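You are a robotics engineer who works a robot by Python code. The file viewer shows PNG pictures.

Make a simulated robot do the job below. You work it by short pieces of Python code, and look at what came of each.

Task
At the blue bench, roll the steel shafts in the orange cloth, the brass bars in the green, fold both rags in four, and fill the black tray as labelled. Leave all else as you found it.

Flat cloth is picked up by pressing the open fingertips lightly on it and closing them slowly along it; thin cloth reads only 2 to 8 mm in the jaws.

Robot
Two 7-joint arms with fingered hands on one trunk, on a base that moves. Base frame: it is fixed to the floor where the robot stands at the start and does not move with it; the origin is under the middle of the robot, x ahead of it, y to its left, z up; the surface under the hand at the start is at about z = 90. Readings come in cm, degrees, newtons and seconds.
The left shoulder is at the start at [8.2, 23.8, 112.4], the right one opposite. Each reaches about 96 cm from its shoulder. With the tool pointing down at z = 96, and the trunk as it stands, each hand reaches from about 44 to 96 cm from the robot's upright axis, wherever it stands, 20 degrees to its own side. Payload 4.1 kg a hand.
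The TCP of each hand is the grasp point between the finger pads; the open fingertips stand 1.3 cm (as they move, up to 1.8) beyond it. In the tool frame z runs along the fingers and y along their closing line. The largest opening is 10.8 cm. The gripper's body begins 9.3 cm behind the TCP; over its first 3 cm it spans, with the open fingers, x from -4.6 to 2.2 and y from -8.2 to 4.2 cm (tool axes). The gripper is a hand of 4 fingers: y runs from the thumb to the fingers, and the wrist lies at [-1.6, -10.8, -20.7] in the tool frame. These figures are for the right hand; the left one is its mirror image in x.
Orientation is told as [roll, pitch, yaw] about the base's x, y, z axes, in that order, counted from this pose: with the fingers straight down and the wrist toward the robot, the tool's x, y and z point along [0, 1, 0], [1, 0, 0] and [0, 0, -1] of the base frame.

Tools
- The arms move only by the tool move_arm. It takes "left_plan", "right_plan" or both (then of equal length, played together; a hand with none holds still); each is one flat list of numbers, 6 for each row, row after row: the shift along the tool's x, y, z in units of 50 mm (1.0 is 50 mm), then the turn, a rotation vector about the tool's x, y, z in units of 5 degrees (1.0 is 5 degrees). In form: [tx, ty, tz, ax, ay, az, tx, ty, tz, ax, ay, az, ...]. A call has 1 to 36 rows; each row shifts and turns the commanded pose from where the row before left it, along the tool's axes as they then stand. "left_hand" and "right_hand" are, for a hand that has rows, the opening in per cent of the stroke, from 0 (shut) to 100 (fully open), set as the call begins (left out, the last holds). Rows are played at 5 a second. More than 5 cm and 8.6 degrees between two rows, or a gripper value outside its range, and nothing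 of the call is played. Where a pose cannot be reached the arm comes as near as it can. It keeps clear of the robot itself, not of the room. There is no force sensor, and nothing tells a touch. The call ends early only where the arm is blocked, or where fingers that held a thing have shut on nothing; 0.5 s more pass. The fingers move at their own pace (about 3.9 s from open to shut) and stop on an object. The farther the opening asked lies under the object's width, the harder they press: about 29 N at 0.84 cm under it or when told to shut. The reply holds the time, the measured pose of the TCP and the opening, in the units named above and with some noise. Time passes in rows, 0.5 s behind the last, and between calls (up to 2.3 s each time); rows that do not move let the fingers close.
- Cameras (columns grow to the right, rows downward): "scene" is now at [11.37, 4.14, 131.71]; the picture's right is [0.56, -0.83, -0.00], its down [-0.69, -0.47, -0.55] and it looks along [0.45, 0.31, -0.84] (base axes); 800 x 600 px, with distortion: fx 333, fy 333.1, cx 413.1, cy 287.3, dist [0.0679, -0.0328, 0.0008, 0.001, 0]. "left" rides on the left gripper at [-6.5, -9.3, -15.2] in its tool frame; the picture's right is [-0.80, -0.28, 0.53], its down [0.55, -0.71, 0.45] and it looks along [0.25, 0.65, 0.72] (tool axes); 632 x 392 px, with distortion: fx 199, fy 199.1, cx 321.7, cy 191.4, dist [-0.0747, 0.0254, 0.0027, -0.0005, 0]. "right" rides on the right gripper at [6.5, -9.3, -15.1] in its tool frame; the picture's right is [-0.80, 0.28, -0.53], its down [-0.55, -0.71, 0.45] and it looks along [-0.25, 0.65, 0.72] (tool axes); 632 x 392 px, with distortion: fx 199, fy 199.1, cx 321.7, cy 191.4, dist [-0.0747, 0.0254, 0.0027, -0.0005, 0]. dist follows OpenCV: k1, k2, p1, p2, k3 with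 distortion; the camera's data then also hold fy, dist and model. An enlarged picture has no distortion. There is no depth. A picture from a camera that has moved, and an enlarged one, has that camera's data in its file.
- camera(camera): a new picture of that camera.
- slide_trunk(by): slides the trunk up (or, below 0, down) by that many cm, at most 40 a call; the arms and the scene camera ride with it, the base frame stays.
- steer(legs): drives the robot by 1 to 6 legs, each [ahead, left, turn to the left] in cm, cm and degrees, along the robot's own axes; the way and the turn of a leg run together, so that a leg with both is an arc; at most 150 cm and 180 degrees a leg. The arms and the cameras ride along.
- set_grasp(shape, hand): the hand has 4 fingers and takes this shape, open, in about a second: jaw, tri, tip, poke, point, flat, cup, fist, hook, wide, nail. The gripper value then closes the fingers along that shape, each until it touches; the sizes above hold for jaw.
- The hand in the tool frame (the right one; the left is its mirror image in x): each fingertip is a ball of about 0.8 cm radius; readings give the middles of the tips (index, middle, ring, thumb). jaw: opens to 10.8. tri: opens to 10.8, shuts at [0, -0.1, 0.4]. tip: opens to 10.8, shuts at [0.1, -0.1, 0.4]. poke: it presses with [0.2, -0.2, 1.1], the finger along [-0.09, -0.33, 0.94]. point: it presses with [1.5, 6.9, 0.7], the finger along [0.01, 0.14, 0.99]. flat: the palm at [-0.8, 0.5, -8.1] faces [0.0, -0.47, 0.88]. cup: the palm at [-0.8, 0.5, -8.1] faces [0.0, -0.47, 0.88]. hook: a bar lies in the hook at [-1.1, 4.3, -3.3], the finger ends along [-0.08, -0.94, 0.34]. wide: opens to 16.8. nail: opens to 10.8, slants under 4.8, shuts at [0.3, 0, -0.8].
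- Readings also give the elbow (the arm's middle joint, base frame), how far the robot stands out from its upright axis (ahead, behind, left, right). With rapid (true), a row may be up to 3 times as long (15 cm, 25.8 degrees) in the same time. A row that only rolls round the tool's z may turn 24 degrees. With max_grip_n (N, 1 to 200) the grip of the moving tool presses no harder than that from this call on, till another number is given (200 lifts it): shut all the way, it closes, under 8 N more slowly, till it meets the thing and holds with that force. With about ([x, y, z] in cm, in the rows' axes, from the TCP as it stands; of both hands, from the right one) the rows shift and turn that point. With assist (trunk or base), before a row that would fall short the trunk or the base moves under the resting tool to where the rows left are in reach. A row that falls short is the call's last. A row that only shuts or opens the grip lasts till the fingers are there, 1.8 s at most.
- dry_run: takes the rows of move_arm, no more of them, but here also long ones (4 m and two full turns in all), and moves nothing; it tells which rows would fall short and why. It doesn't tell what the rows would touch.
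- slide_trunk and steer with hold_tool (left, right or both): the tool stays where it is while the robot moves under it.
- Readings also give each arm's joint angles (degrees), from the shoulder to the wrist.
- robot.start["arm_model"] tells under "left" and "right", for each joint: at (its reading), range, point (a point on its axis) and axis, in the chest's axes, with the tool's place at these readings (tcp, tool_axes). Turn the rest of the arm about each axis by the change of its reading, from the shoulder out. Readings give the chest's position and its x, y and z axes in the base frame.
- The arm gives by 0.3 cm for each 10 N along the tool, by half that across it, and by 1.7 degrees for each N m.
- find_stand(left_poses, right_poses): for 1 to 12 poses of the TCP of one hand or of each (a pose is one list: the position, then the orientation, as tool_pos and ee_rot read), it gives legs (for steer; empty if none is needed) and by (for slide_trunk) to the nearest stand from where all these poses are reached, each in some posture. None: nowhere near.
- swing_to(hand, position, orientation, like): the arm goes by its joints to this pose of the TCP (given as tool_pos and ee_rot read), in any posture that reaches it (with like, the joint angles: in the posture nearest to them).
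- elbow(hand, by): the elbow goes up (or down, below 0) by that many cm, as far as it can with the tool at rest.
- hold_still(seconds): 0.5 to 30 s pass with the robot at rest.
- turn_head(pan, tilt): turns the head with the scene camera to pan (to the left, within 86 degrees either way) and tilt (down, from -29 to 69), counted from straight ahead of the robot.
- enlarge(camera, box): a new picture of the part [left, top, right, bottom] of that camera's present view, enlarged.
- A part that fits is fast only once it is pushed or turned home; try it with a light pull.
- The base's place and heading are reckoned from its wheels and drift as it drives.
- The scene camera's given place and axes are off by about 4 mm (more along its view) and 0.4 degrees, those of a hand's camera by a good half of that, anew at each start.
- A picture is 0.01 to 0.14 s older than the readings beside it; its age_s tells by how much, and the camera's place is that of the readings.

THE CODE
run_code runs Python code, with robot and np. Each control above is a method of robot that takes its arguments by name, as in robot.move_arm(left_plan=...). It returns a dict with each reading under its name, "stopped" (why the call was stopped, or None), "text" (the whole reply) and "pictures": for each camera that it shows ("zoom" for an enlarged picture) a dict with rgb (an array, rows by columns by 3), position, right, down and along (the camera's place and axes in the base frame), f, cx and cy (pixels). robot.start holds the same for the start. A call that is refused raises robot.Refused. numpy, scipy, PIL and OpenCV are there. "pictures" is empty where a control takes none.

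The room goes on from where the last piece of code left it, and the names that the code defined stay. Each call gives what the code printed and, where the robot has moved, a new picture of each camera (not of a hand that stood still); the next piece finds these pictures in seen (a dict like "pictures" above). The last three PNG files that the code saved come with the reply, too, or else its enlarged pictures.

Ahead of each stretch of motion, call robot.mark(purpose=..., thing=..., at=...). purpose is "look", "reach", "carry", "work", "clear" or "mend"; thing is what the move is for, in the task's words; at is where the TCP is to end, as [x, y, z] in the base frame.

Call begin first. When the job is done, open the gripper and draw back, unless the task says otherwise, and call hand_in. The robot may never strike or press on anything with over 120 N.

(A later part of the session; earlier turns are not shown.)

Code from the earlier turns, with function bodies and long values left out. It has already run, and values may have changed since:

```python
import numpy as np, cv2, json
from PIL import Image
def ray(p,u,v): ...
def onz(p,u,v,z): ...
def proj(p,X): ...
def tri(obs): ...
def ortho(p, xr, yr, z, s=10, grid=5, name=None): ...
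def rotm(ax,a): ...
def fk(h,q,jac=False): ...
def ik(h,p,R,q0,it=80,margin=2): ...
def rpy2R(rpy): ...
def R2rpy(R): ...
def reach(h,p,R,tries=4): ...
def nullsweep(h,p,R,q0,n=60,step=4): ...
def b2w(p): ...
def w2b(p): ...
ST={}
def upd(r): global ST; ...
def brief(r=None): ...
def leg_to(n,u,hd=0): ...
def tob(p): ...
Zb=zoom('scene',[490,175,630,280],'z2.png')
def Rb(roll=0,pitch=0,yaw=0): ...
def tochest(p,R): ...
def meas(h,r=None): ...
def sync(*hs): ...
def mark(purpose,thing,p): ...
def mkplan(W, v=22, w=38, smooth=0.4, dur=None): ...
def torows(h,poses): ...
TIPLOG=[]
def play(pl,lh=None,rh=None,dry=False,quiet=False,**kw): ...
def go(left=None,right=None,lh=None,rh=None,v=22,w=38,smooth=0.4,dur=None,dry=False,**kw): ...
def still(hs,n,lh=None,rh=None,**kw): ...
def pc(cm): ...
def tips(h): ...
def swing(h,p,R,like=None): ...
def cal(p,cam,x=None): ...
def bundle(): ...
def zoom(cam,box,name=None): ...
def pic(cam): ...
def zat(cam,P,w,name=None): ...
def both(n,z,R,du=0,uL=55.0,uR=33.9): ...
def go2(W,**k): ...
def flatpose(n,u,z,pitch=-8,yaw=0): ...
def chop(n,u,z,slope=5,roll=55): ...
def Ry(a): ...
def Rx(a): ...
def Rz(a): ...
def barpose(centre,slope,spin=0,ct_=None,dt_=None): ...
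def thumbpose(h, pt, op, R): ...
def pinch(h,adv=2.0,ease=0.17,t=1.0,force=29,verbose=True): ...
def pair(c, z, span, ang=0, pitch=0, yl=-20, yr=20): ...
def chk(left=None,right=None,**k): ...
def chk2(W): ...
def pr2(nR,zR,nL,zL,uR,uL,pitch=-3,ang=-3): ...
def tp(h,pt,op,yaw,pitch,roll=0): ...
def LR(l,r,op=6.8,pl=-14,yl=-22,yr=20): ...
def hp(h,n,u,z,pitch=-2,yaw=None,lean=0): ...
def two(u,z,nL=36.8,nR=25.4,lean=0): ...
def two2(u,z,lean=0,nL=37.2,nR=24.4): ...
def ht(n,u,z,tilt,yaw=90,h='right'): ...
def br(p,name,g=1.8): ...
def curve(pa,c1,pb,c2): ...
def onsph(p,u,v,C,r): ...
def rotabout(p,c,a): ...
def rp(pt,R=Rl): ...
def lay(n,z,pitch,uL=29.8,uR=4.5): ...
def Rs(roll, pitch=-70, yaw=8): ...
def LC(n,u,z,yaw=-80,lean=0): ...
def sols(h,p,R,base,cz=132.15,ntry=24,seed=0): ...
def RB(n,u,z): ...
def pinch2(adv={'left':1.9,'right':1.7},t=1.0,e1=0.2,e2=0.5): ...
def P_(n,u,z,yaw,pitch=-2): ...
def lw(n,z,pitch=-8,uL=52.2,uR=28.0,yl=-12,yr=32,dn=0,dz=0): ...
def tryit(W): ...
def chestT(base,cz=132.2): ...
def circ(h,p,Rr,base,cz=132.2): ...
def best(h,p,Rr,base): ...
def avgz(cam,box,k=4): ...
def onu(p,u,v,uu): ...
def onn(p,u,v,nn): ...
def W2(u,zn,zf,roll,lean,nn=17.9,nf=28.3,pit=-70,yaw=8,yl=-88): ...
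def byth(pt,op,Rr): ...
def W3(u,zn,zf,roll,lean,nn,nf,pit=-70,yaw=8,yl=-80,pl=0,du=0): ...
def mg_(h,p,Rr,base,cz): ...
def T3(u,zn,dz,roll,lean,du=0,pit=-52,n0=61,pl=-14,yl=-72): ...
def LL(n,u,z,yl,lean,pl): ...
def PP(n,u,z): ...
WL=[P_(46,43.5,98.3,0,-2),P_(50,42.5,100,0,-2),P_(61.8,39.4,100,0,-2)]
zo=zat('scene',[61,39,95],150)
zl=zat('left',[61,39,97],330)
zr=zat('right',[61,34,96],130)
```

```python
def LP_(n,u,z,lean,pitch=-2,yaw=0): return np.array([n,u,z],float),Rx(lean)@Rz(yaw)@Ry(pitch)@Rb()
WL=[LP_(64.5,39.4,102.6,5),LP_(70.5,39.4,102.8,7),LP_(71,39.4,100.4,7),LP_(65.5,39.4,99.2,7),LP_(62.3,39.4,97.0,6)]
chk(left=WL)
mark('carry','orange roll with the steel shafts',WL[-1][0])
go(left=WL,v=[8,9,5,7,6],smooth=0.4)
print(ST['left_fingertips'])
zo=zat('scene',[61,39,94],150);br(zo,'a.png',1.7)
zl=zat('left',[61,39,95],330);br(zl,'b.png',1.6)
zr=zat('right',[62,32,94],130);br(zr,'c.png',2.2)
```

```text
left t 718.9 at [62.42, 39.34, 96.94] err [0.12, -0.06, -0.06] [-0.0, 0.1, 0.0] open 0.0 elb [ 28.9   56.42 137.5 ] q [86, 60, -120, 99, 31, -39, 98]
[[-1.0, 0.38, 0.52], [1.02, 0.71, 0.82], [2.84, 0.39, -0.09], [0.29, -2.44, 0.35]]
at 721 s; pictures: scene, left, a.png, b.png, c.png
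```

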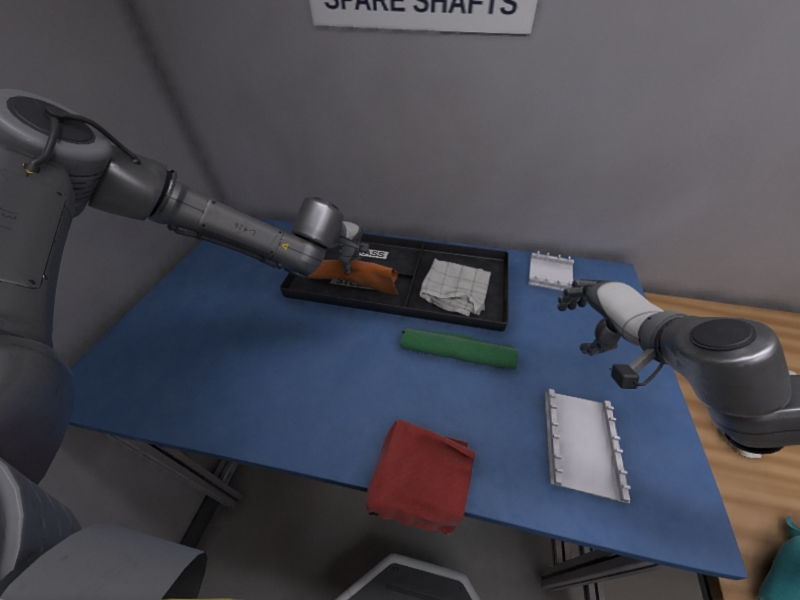

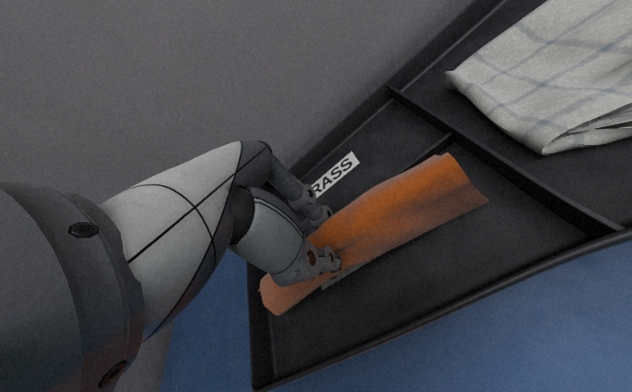

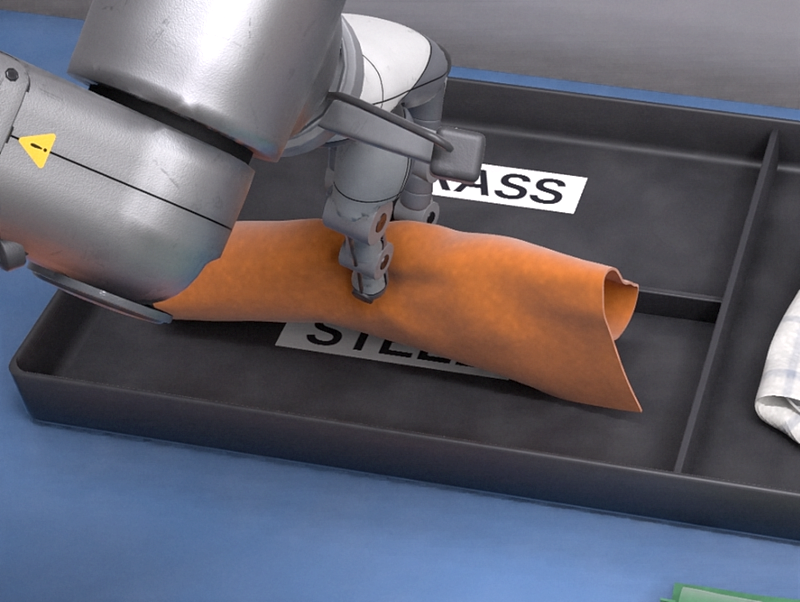

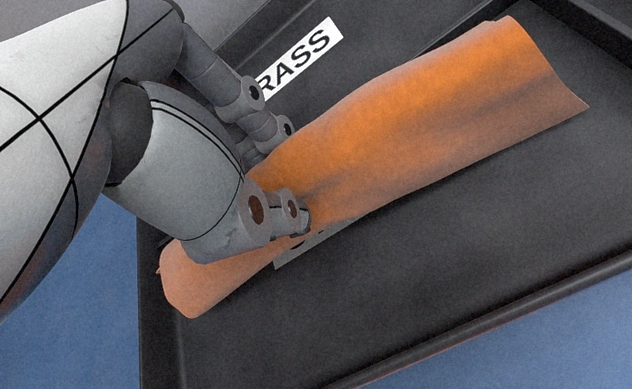

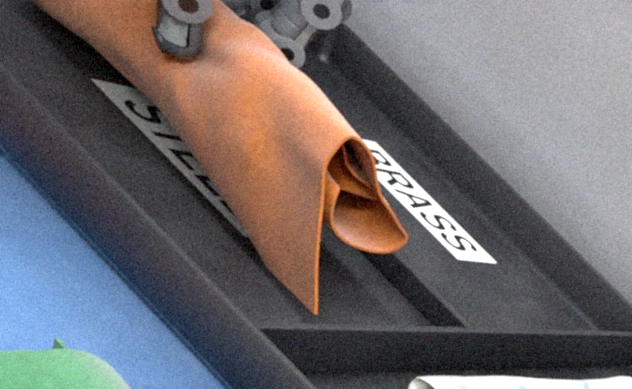

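```python
print('R corner',tri([(zo,641,411),(zl,589,108),(zr,317,315)]))
print('mouth top',tri([(zo,612,267),(zl,510,16),(zr,350,139)]),'mouth far',tri([(zo,638,288),(zr,407,237)]))
print('L near',tri([(zo,165,318),(zl,192,318)]))
print('flap bend',tri([(zo,520,381),(zr,250,238)]))
print('divider',[onz(zo,*q,92.7).round(1).tolist() for q in[(650,290),(720,297)]],'foot',[onz(zo,*q,90.2).round(1).tolist() for q in[(645,314),(712,322)]],'cross div',[onz(zo,*q,92.7).round(1).tolist() for q in[(680,470),(725,297),(775,135)]])
print('rim',[onz(zo,*q,93.3).round(1).tolist() for q in[(15,368),(350,422),(680,474)]])
```

```text
R corner (array([59.18, 26.6 , 91.15]), [0.05, 0.05, 0.06])
mouth top (array([59.8 , 28.04, 99.39]), [0.27, 0.25, 0.43]) mouth far (array([63.09, 27.56, 95.29]), [0.01, 0.01])
L near (array([58.96, 50.39, 93.08]), [0.47, 0.47])
flap bend (array([60.12, 32.85, 90.73]), [0.03, 0.03])
divider [[65.7, 27.7, 92.7], [65.9, 24.2, 92.7]] foot [[66.5, 28.2, 90.2], [66.6, 24.8, 90.2]] cross div [[54.7, 23.6, 92.7], [66.0, 24.0, 92.7], [78.8, 24.0, 92.7]]
rim [[53.6, 55.2, 93.3], [53.8, 38.7, 93.3], [53.9, 23.4, 93.3]]
at 721 s; pictures: none, as the robot has not moved
```

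```python
WL=[LP_(63.4,39.6,96.4,8),LP_(61.0,39.6,95.2,7),LP_(59.8,39.6,94.2,5),LP_(59.7,39.6,93.5,3)]
chk(left=WL)
mark('carry','orange roll with the steel shafts',WL[-1][0])
go(left=WL,v=[3,4,3,2],smooth=0.3)
print(ST['left_fingertips'])
zo=zat('scene',[60,39,92],150);br(zo,'a.png',1.7)
zl=zat('left',[60,39,92],330);br(zl,'b.png',1.6)
zr=zat('right',[60,32,92],130);br(zr,'c.png',2.2)
```

```text
left t 726.5 at [59.84, 39.52, 93.68] err [0.14, -0.08, 0.18] [0.4, -0.1, -0.2] open 0.0 elb [ 27.55  58.11 134.8 ] q [80, 61, -118, 101, 23, -38, 104]
[[-1.0, 0.38, 0.52], [1.02, 0.64, 0.85], [2.82, 0.33, -0.12], [0.29, -2.44, 0.35]]
at 728 s; pictures: scene, left, a.png, b.png, c.png
```

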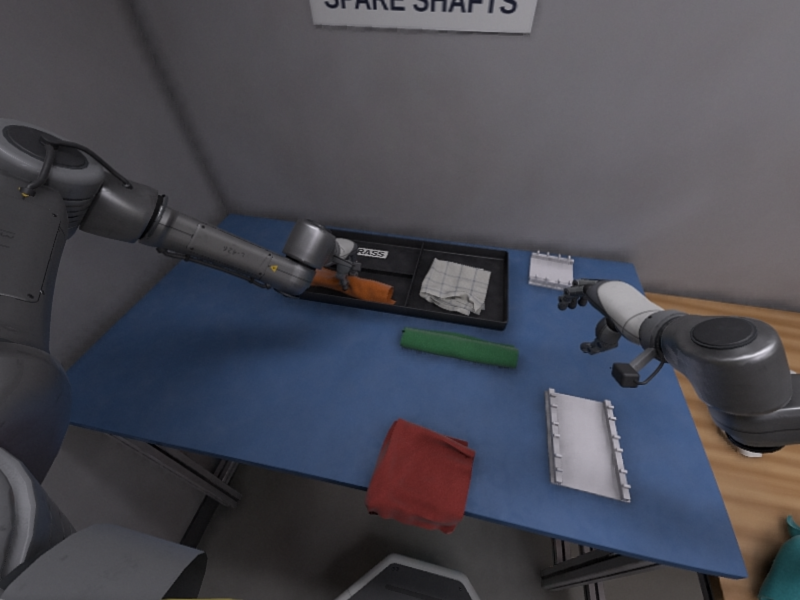

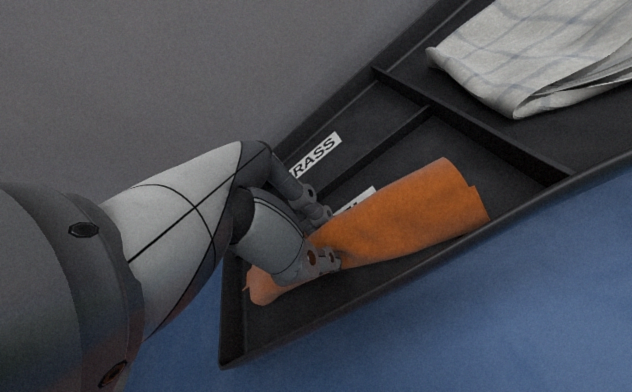

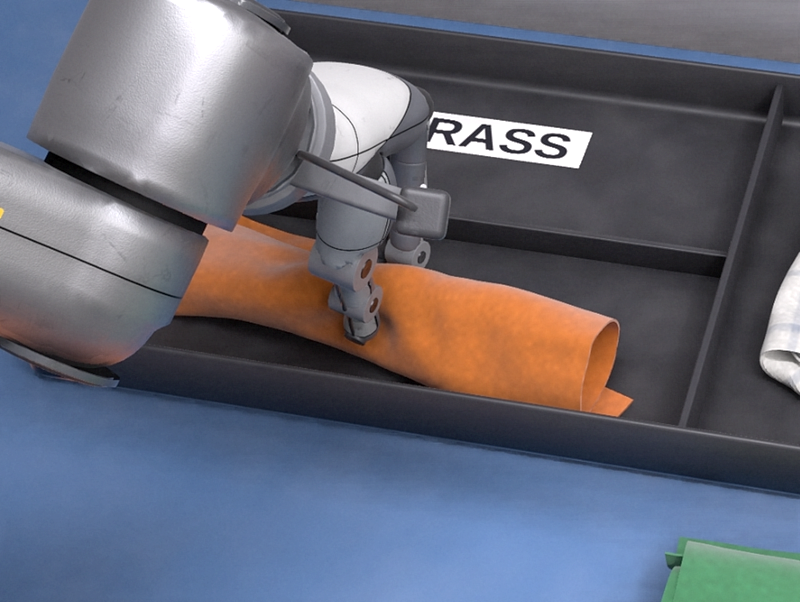

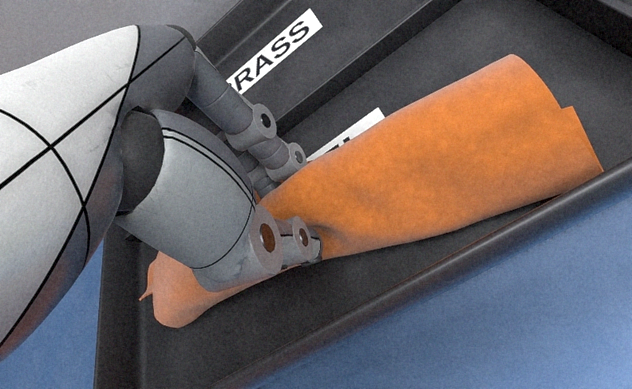

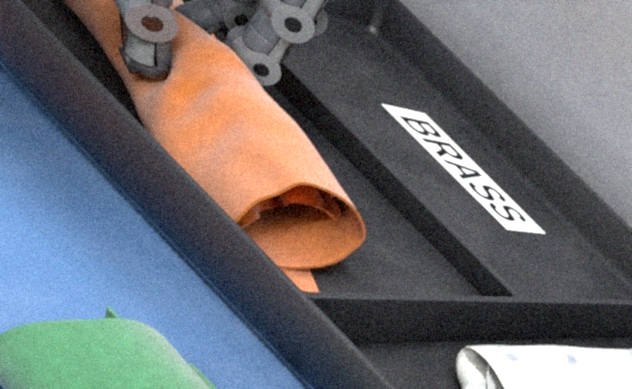

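```python
WL=[LP_(59.9,39.6,93.3,2),LP_(60.1,39.6,93.0,0),LP_(60.1,39.4,98,0),LP_(54,25,100,0,-2,-5),LP_(46.9,10.1,96.5,0,-2,0)]
chk(left=WL)
mark('clear','orange roll with the steel shafts',WL[2][0])
go(left=WL[:2],lh=54,dur=[0.9,1.0],smooth=0.2)
mark('reach','green roll with the brass bars',WL[-1][0])
go(left=WL[2:],lh=60,v=[8,18,18],smooth=0.5)
zo=zat('scene',[60,39,91],150);br(zo,'a.png',1.7)
zl=zat('left',[47,10,91],330);br(zl,'b.png',1.6)
zr=zat('right',[60,32,92],100);br(zr,'c.png',2.2)
```

```text
left t 734.7 at [60.2, 39.63, 92.88] err [0.1, 0.03, -0.12] [0.2, -0.0, -0.3] open 5.85 elb [ 27.19  58.64 133.8 ] q [78, 62, -116, 98, 22, -34, 104]
left t 738.7 at [46.98, 10.11, 96.38] err [0.08, 0.01, -0.12] [0.2, -0.0, -0.1] open 6.29 elb [ 36.32  41.71 133.2 ] q [86, 34, -112, 120, 30, -74, 125]
at 739 s; pictures: scene, left, a.png, b.png, c.png
```

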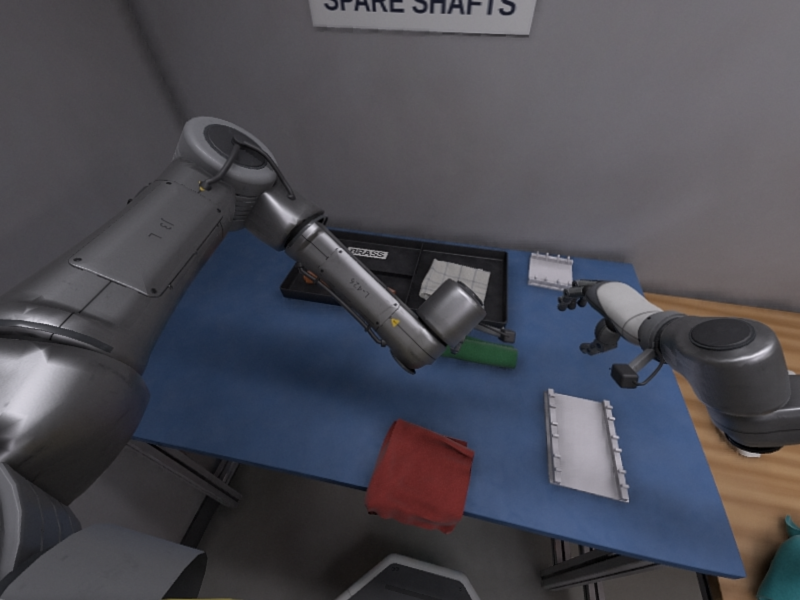

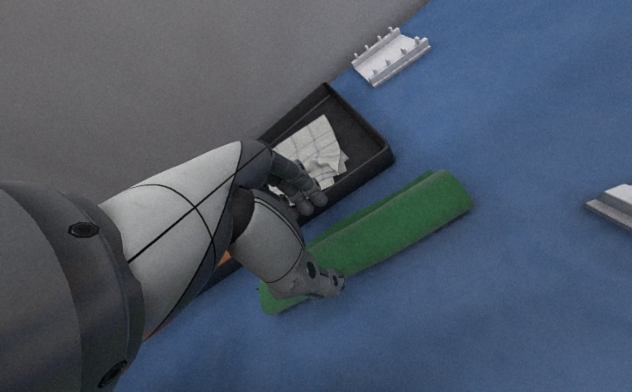

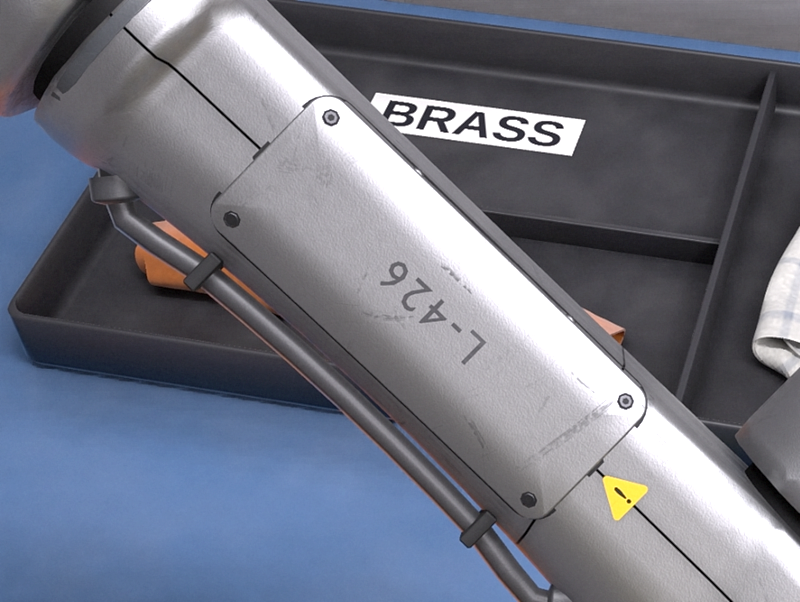

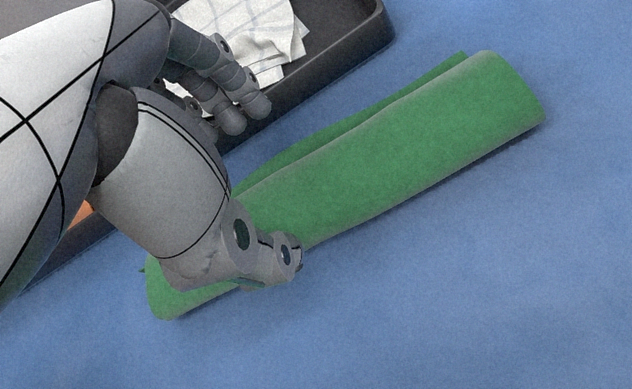

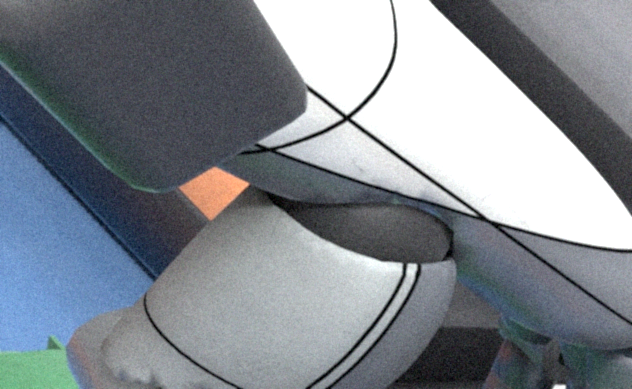

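```python
WL=[LP_(46.8,10.1,91.35,0)]
chk(left=WL)
go(left=WL,lh=65,v=6,smooth=0.3)
go(left=[LP_(46.8,10.1,91.35,0)],lh=0,dur=[1.5],smooth=0.2,max_grip_n=24)
print(ST['left_fingertips'])
mark('carry','green roll with the brass bars',[46.8,10.1,94])
go(left=[LP_(46.8,10.2,94,0)],v=4,smooth=0.3)
print(ST['left_fingertips'])
zo=zat('scene',[47,8,92],150);br(zo,'a.png',1.7)
zl=zat('left',[47,10,93],330);br(zl,'b.png',1.6)
zr=zat('right',[47,4,92],220);br(zr,'c.png',2.2)
```

```text
left t 740.5 at [46.9, 10.11, 91.32] err [0.1, 0.01, -0.03] [0.2, 0.1, -0.2] open 6.83 elb [ 36.21  41.01 129.3 ] q [81, 31, -115, 115, 25, -72, 127]
left t 745.0 at [46.96, 10.13, 91.36] err [0.16, 0.03, 0.01] [0.1, -0.0, 0.0] open 2.82 elb [ 36.21  41.01 129.3 ] q [81, 31, -115, 115, 25, -72, 127]
[[-0.93, 2.06, 0.51], [0.89, 2.15, 0.53], [2.79, 2.16, 0.03], [0.27, -3.38, 0.33]]
left t 746.5 at [46.92, 10.21, 93.93] err [0.12, 0.01, -0.07] [0.1, -0.1, -0.1] open 2.41 elb [ 36.2   41.64 131.1 ] q [83, 33, -113, 118, 27, -74, 126]
[[-0.86, 1.98, 0.52], [0.97, 1.99, 0.64], [2.66, 1.99, -0.02], [0.27, -3.52, 0.27]]
at 748 s; pictures: scene, left, a.png, b.png, c.png
```

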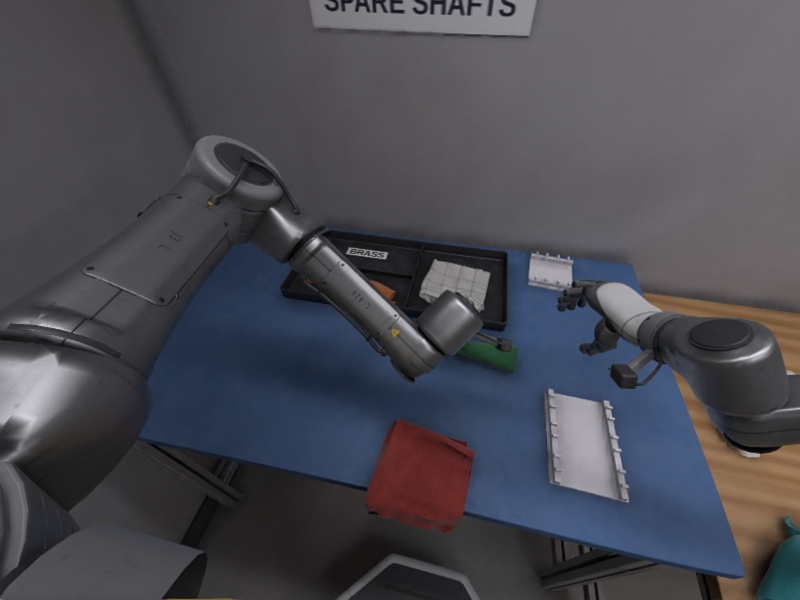

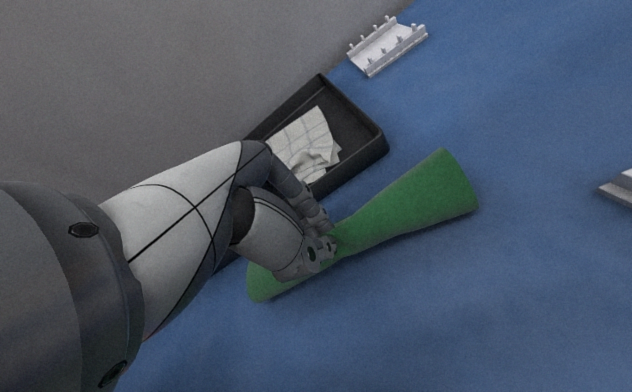

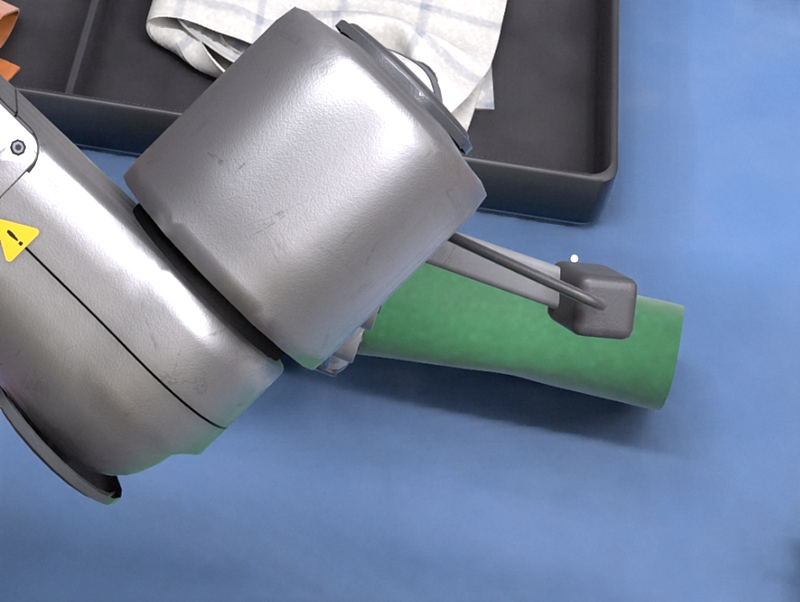

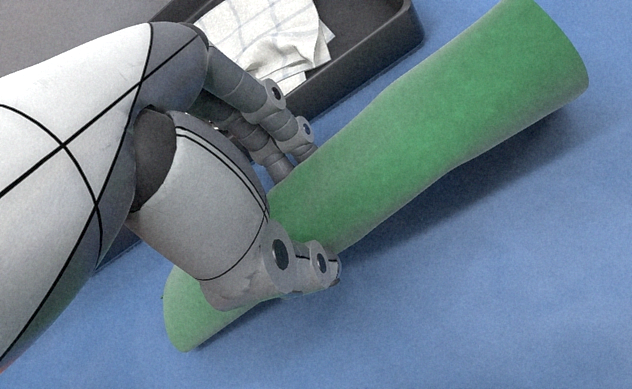

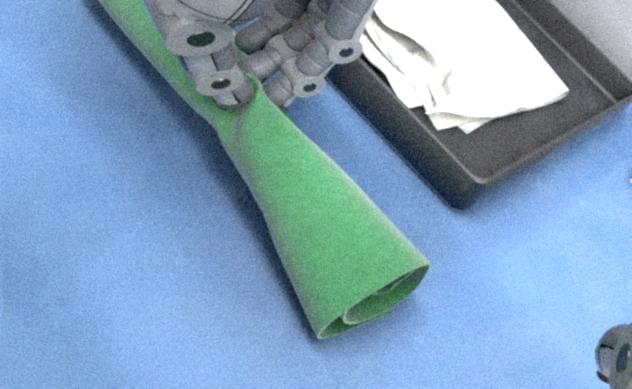

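```python
upd(robot.hold_still(seconds=0.5));print(ST['left_opening'],ST['left_fingertips'],meas('left')[0])
zo=zat('scene',[47,8,92],150);br(zo,'a.png',1.7)
zl=zat('left',[47,10,92],330);br(zl,'b.png',1.6)
zr=avgz('right',[60,100,270,290],5);br(zr,'c.png',2.2)
```

```text
0.0 [[-0.9, 0.01, 0.41], [0.85, 0.12, 0.33], [2.74, 1.09, -0.12], [-0.02, -1.31, 0.25]] [46.82 10.2  94.18]
at 750 s; pictures: scene, left, a.png, b.png, c.png
```

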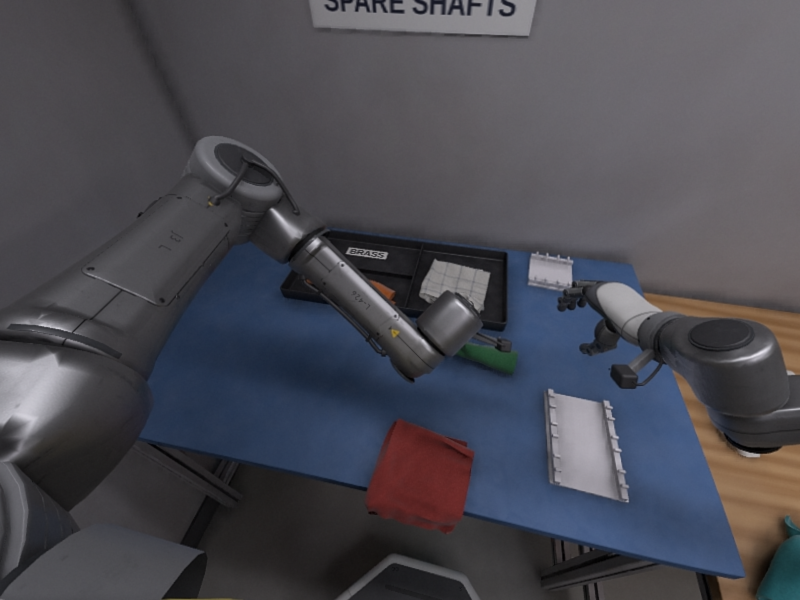

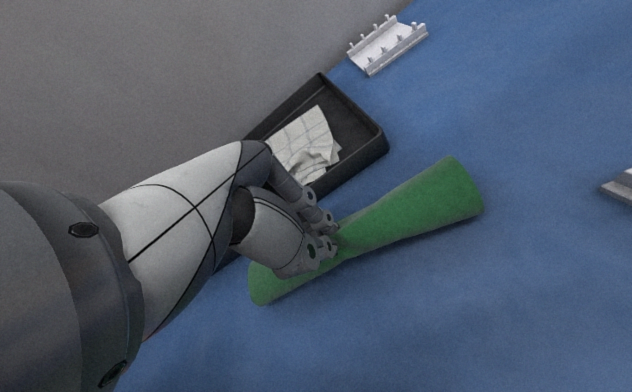

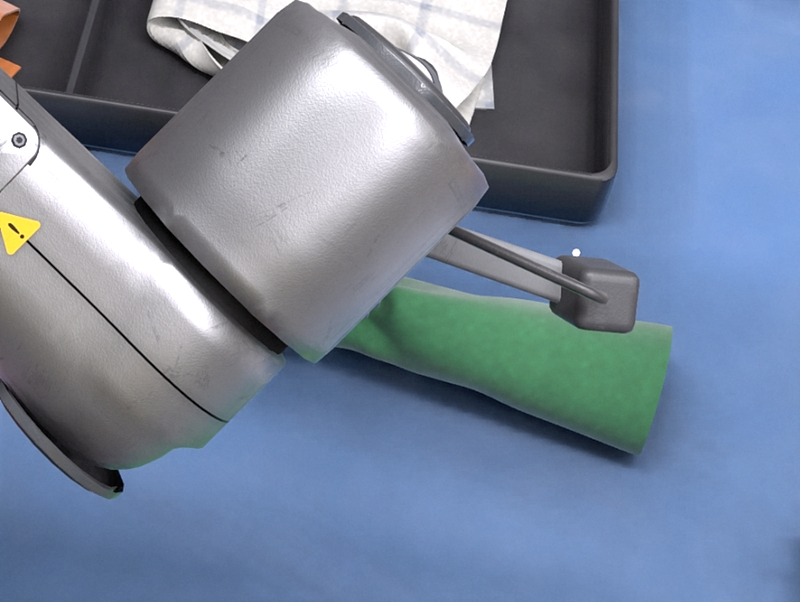

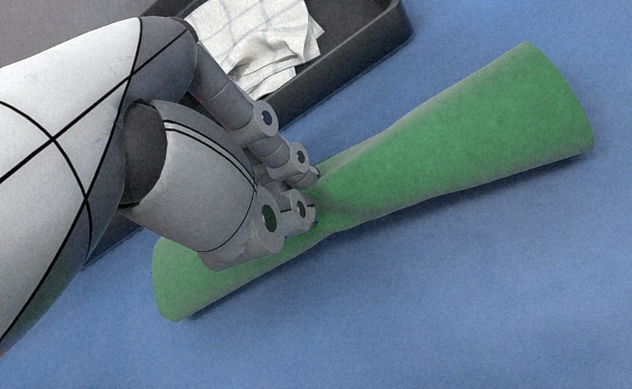

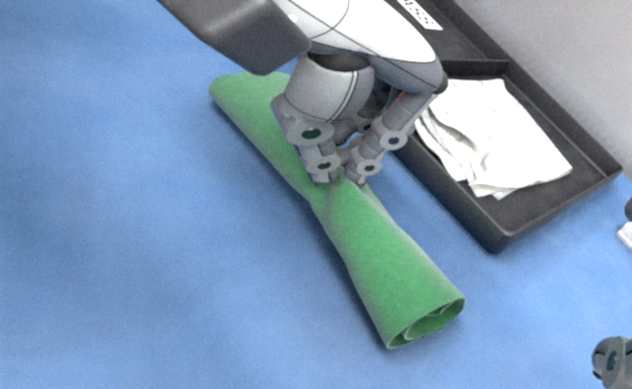

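```python
print('bar end near',tri([(zo,490,395),(zl,462,190),(zr,345,262)]))
print('far kink',tri([(zl,385,133),(zr,392,225)]))
print('R end',tri([(zo,638,453),(zl,592,150),(zr,389,348)]),tri([(zo,672,326),(zl,528,42),(zr,464,298)]))
print('L end',tri([(zl,178,321),(zr,210,92)]))
def H2(n,u,z,pitch=-2,ang=0,sp=10.0,ln=14,yw=6):
    d=Rz(ang)@[0,sp/2,0];c=np.array([n,u,z],float)
    return (c+d,Rz(ang)@Ry(pitch)@Rx(-ln)@Rz(-yw)@Rb()),(c-d,Rz(ang)@Ry(pitch)@Rx(ln)@Rz(yw)@Rb())
w=H2(46.5,11.3,91.5)
print('cams',(w[0][0]+w[0][1]@[-6.5,-9.3,-15.2]).round(1),(w[1][0]+w[1][1]@[6.5,-9.3,-15.2]).round(1))
poses=[H2(46.5,11.3,91.5),H2(78,38.6,99,-18),H2(72.8,38.6,91.9,-8)]
for base,cz in[((-8,22,0),132.2),((-8,22,0),120),((-7,25,0),120),((-7,24,8),120),((-7,20,10),120),((-7,28,0),124)]:
    print(base,cz,[[mg_(h,*w[k],base,cz) for h,k in(('left',0),('right',1))] for w in poses])
```

```text
bar end near (array([43.07,  3.85, 92.62]), [0.33, 0.37, 0.09])
far kink (array([46.96,  4.95, 93.17]), [0.09, 0.09])
R end (array([42.73, -1.83, 90.76]), [0.11, 0.13, 0.06]) (array([47.05, -2.5 , 93.44]), [0.11, 0.05, 0.06])
L end (array([45.  , 22.06, 90.62]), [0.12, 0.12])
cams [ 36.   14.6 107.2] [ 36.    8.  107.2]
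(-8, 22, 0) 132.2 [[(33, 110), (23, 120)], [(66, 69), (32, 45)], [(67, 73), (32, 50)]]
(-8, 22, 0) 120 [[(21, 122), (11, 132)], [(63, 80), (40, 60)], [(58, 85), (41, 67)]]
(-7, 25, 0) 120 [[(21, 120), (9, 134)], [(60, 83), (46, 68)], [(55, 88), (47, 74)]]
(-7, 24, 8) 120 [[(26, 117), (4, 139)], [(61, 73), (52, 77)], [(63, 79), (51, 80)]]
(-7, 20, 10) 120 [[(25, 118), (3, 138)], [(61, 71), (52, 75)], [(63, 77), (50, 80)]]
(-7, 28, 0) 124 [[(27, 116), (14, 129)], [(63, 80), (48, 68)], [(58, 85), (48, 73)]]
at 750 s; pictures: none, as the robot has not moved
```

```python
print('brass len',[np.linalg.norm(onz(Zb,*a,93.4)-onz(Zb,*b,93.4)).round(1) for a,b in[((222,270),(178,108)),((330,275),(280,112))]])
WL=[LP_(46.5,10.2,93.6,0),LP_(46.3,10.2,97.5,-4,-2,-2)]
chk(left=WL)
mark('mend','green roll with the brass bars',WL[-1][0])
go(left=WL,lh=66,dur=[1.6,0.6],smooth=0.3,max_grip_n=29)
upd(robot.steer(legs=[leg_to(-8.5,24,0)],hold_tool='left'));sync();brief()
ps=pic('scene');Image.fromarray(ps['rgb']).resize((1200,900),Image.LANCZOS).save('a.png')
pl=pic('left');br(pl,'b.png',1.6)
pr=pic('right');br(pr,'c.png',2.0)
```

```text
brass len [np.float64(14.5), np.float64(14.5)]
left t 753.6 at [46.37, 10.22, 97.43] err [0.07, 0.02, -0.07] [0.2, -0.2, 0.1] open 7.17 elb [ 35.75  43.88 133.4 ] q [85, 37, -112, 122, 26, -71, 126]
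t 757.2 stopped None | robot n,u,hd [-9.03 23.58] -0.4 out [63.0, 29.0, 30.0, 63.0] chest z 132.32
  left nuz [46.51, 9.94, 97.41] rpy [-4.1 -2.2 -1.9] open 7.17 jaw q [88.3, 17.0, -105.8, 108.7, 37.1, -76.1, 127.8] elb [ 38.78  44.5  131.5 ]
  right nuz [45.95, 5.18, 106.97] rpy [ -0.1 -19.7  21.5] open 6.02 jaw q [83.5, 75.8, -120.1, 136.5, -13.3, -49.6, 114.0] elb [ 22.29 -30.73 139.5 ]
at 757 s; pictures: scene, right, left, a.png, b.png, c.png
```

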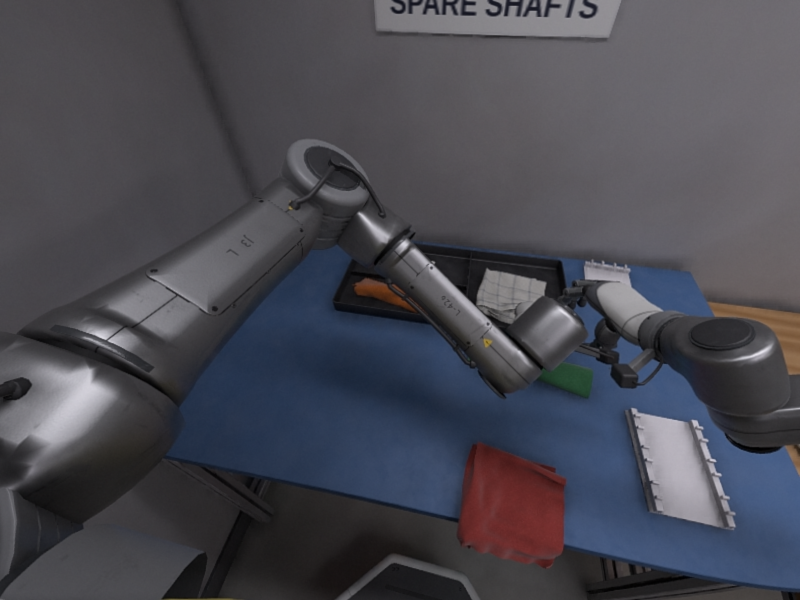

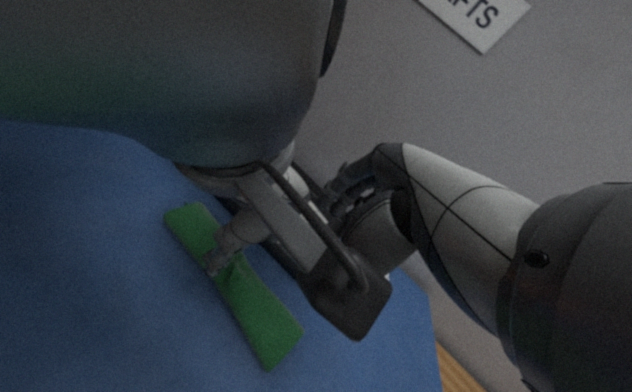

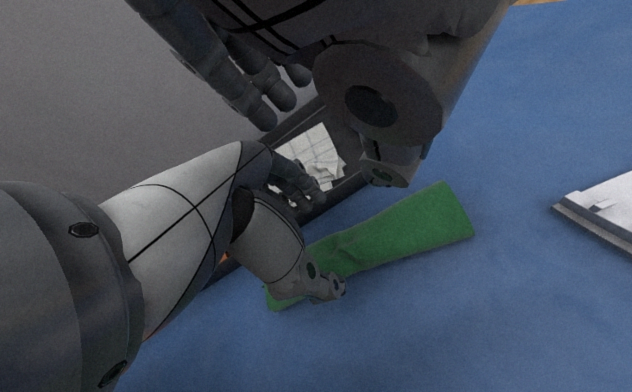

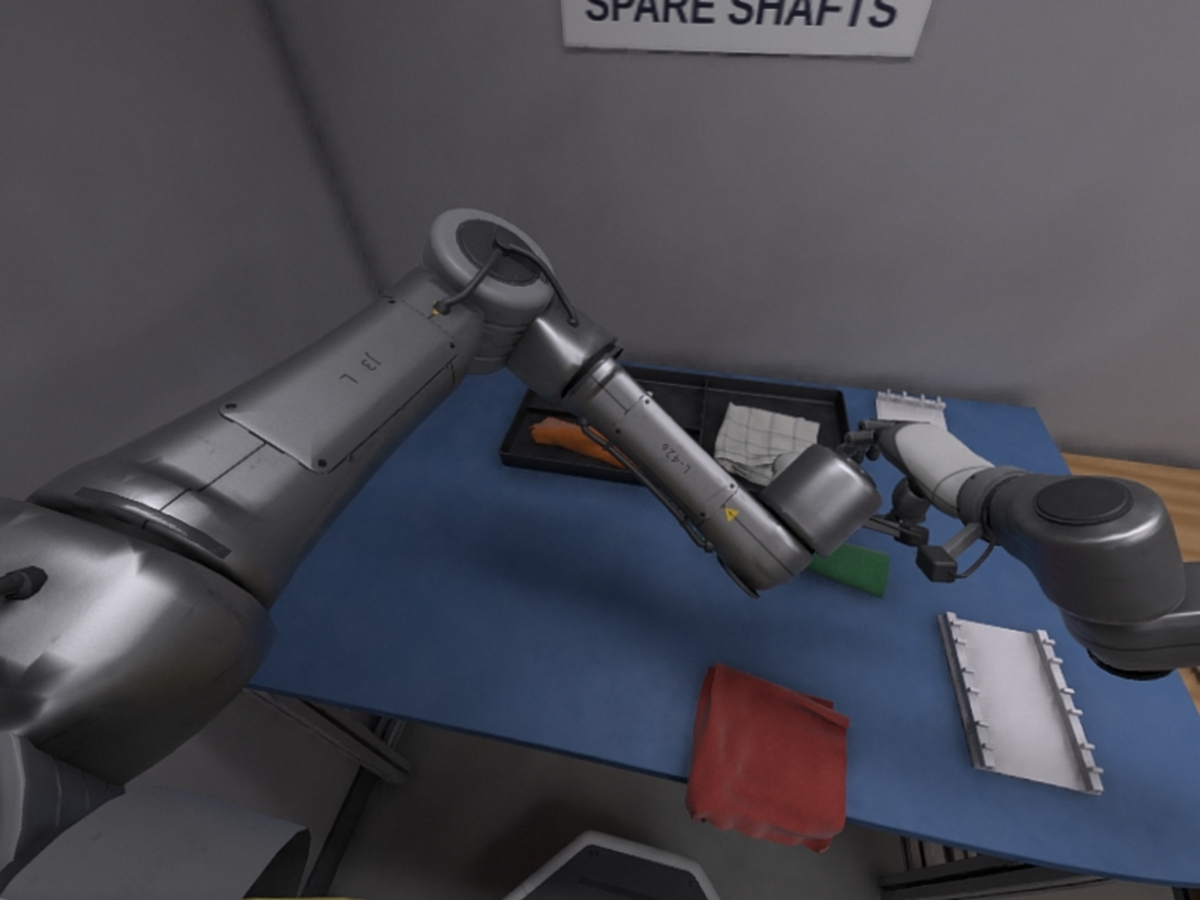

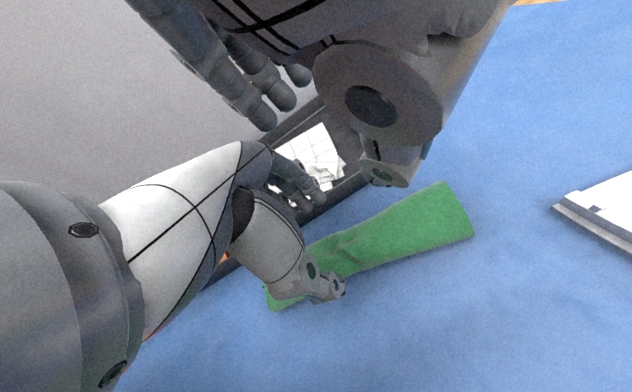

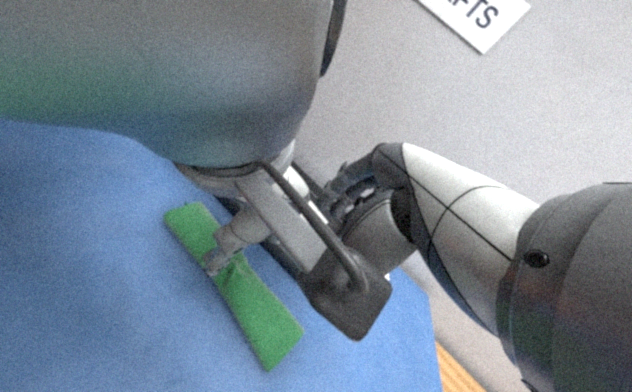

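```python
print(ST['right_fingertips'],ST['left_fingertips']);print([t for t in TIPLOG if t[0]=='right'][-1])
zo=zat('scene',[42,4,105],110);br(zo,'a.png',1.7)
zl=avgz('left',[250,160,490,325]);br(zl,'b.png',1.7)
zr=avgz('right',[120,190,340,380]);br(zr,'c.png',2.3)
```

```text
[[0.89, 3.7, 0.39], [-1.03, 3.8, 0.55], [-2.67, 3.95, 0.09], [-0.4, -3.82, 0.31]] [[-0.94, 4.37, 0.34], [1.02, 4.18, 0.45], [2.74, 4.37, -0.09], [0.5, -4.34, 0.29]]
('right', 'jaw', 6.02, [[0.89, 3.7, 0.39], [-1.03, 3.8, 0.55], [-2.67, 3.95, 0.09], [-0.4, -3.82, 0.31]])
at 757 s; pictures: a.png, b.png, c.png
```

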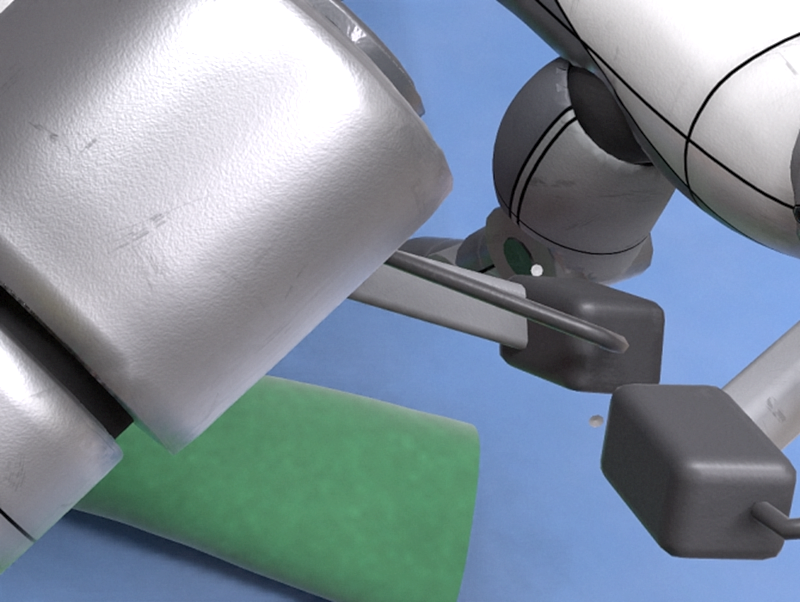

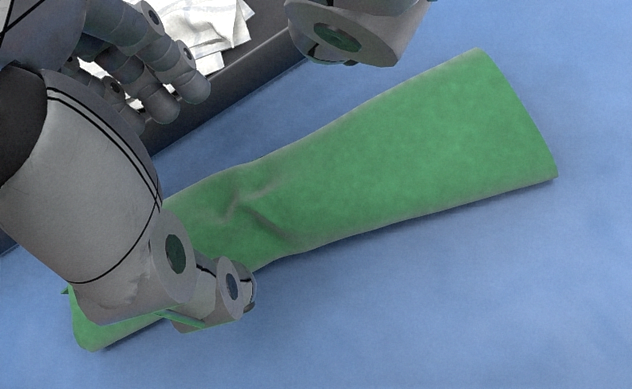

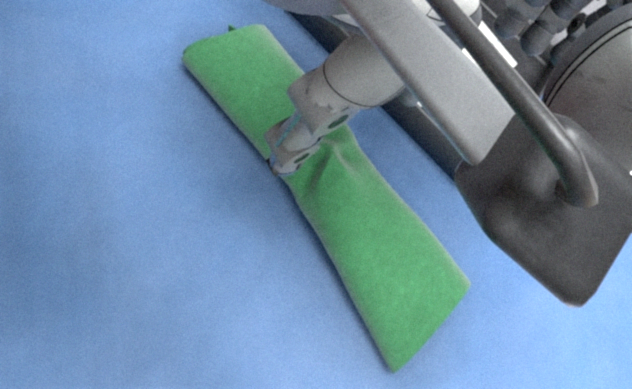

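```python
print('R near',tri([(zl,557,177),(zr,393,371)]),'R far',tri([(zl,478,47),(zr,470,286)]),'L near',tri([(zl,92,350),(zr,183,60)]),'tab',tri([(zl,62,292),(zr,230,26)]))
print('near L',[onz(zl,*q,90.7).round(1)[:2].tolist() for q in[(100,348),(150,325),(270,262),(310,250),(380,228),(460,207),(550,180)]])
print('near R',[onz(zr,*q,90.7).round(1)[:2].tolist() for q in[(186,68),(225,113),(265,158),(300,207),(335,268),(365,320),(390,368)]])
print('far L',[onz(zl,*q,91.7).round(1)[:2].tolist() for q in[(170,200),(230,170),(300,142),(360,108),(420,75),(472,48)]])
print('far R',[onz(zr,*q,91.7).round(1)[:2].tolist() for q in[(266,28),(300,68),(352,133),(380,172),(420,222),(467,280)]])
ps=pic('scene');zt=zoom('scene',[320,225,600,345]);br(zt,'a.png',2.0)
```

```text
R near (array([41.74, -1.59, 91.  ]), [0.05, 0.05]) R far (array([48.79, -3.62, 90.33]), [0.07, 0.07]) L near (array([44.02, 20.58, 92.01]), [0.14, 0.14]) tab (array([46.91, 21.02, 93.4 ]), [0.1, 0.1])
near L [[44.5, 21.2], [44.3, 17.9], [44.2, 10.7], [43.8, 8.7], [43.3, 5.4], [42.5, 2.1], [41.8, -1.4]]
near R [[44.4, 20.6], [44.3, 16.5], [44.3, 12.5], [43.9, 8.6], [43.1, 4.5], [42.5, 1.2], [41.9, -1.5]]
far L [[49.5, 14.5], [49.2, 10.5], [48.5, 6.5], [48.4, 3.0], [48.3, -0.2], [48.1, -2.8]]
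far R [[50.0, 20.8], [49.8, 16.6], [49.2, 10.1], [48.8, 6.6], [48.4, 2.2], [48.0, -2.8]]
at 757 s; pictures: a.png
```

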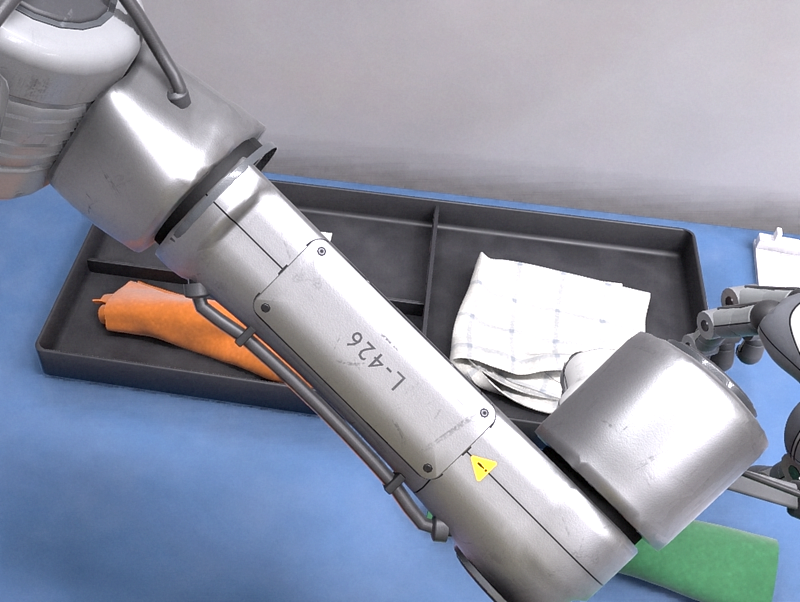

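```python
print('rim',[onz(zt,*q,93.3).round(1).tolist() for q in[(40,348),(270,384),(440,202),(690,232),(275,181)]])
print('div',[onz(zt,*q,92.7).round(1).tolist() for q in[(92,262),(420,305),(436,210),(424,335)]])
def HH(n,u,z,pitch=-2.5,ang=-5): return H2(n,u,z,pitch,ang,sp=9.3,ln=11.5,yw=11)
a=HH(46.6,10.9,97);b=HH(46.6,10.9,91.35)
W=[(a[0],(np.array([46,3.0,105.5]),Rz(18)@Ry(-16)@Rx(3)@Rb())),(a[0],a[1]),b]
tryit(W)
def sph(h,p,R):
    s=1 if h=='right' else -1
    L=[((6.9*s,-10.3,-16.2),2.0),((0,-6,-8),2.0),((0,-4.5,-3),1.2),((0.9*s,5,-4),1.2),((-1.3*s,0,-11),4),((-1.6*s,-10.8,-20.7),5.5),((-1.5*s,-5,-16),4),((3*s,-8.5,-17),1.2)]
    return np.array([p+R@np.array(c) for c,r in L]),np.array([r for c,r in L])
def gap(W,**k):
    pl=mkplan({'left':[w[0] for w in W],'right':[w[1] for w in W]},**k);out=[]
    for (p1,R1),(p2,R2) in zip(pl['left'],pl['right']):
        A,ra=sph('left',p1,R1);B,rb=sph('right',p2,R2);out.append((np.linalg.norm(A[:,None]-B[None],axis=2)-ra[:,None]-rb[None]).min())
    return np.round(out,1)
print(gap(W))
for h,k in(('left',0),('right',1)):
    s=1 if h=='right' else -1
    print(h,np.round(np.array([[0.9*s,3.2,0.4],[-1*s,3.2,0.5],[-2.75*s,3.2,0.05],[-0.3*s,-3.2,0.3]])@b[k][1].T+b[k][0],2).tolist())
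```

```text
rim [[53.6, 54.8, 93.3], [53.7, 35.2, 93.3], [79.3, 23.7, 93.3], [79.6, 0.4, 93.3], [79.3, 40.0, 93.3]]
div [[65.1, 54.3, 92.7], [65.6, 24.2, 92.7], [78.8, 23.9, 92.7], [62.1, 23.6, 92.7]]
ok
[1.  4.2 6.5 6.3 3.8 2.6 2.3 2.3]
left [[49.83, 13.74, 91.39], [50.37, 15.5, 90.93], [50.85, 17.24, 91.04], [44.03, 16.62, 90.74]]
right [[49.29, 7.55, 91.39], [49.51, 5.71, 90.93], [49.69, 3.92, 91.04], [43.07, 5.71, 90.74]]
at 757 s; pictures: scene
```

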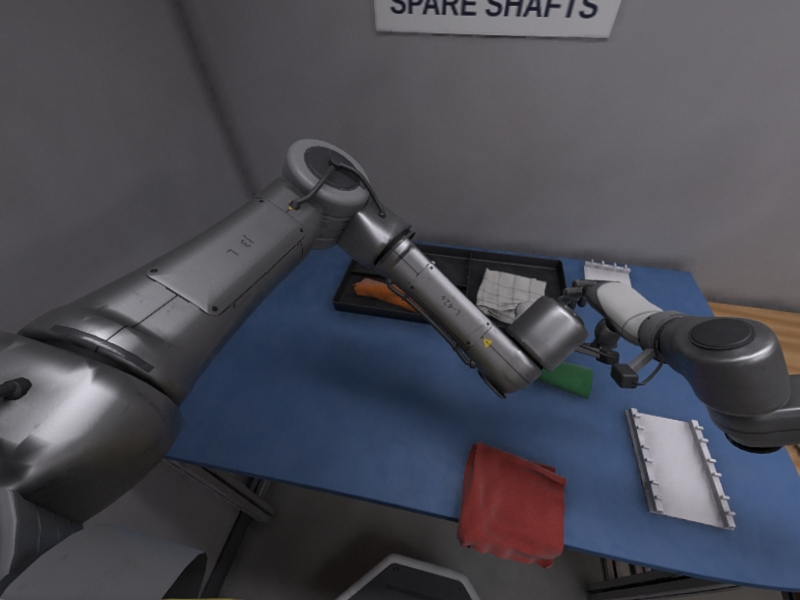

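```python
a=HH(46.45,10.9,97,-1.5);b=HH(46.45,10.9,91.4,-1.5)
W=[(a[0],(np.array([46,3.0,105.5]),Rz(18)@Ry(-16)@Rx(3)@Rb())),(a[0],a[1]),b]
chk2(W)
mark('reach','green roll with the brass bars',b[1][0])
go2(W,lh=63,rh=63,dur=[0.8,1.0,1.1],smooth=0.3)
print(tips('left'),tips('right'))
zo=zat('scene',[47,10,92],190);br(zo,'a.png',1.7)
zl=zat('left',[47,10,92],330);br(zl,'b.png',1.6)
zr=zat('right',[47,12,92],330);br(zr,'c.png',2.2)
```

```text
left t 760.9 at [46.83, 15.47, 91.54] err [-0.02, -0.06, 0.14] [0.2, -0.0, -0.1] open 6.73 elb [ 37.48  54.35 126.5 ] q [78, 29, -111, 109, 14, -57, 122]
right t 760.9 at [46.08, 6.25, 91.59] err [0.04, -0.02, 0.19] [-0.1, 0.1, 0.2] open 6.77 elb [ 27.29 -26.85 130.8 ] q [71, 62, -118, 121, -4, -47, 127]
[[50.59 13.37 91.57]
 [51.11 15.16 91.22]
 [51.76 16.89 91.31]
 [43.02 16.95 90.85]] [[50.03  7.52 91.6 ]
 [50.4   5.84 91.21]
 [50.58  4.01 91.21]
 [42.07  5.51 90.96]]
at 761 s; pictures: scene, right, left, a.png, b.png, c.png
```

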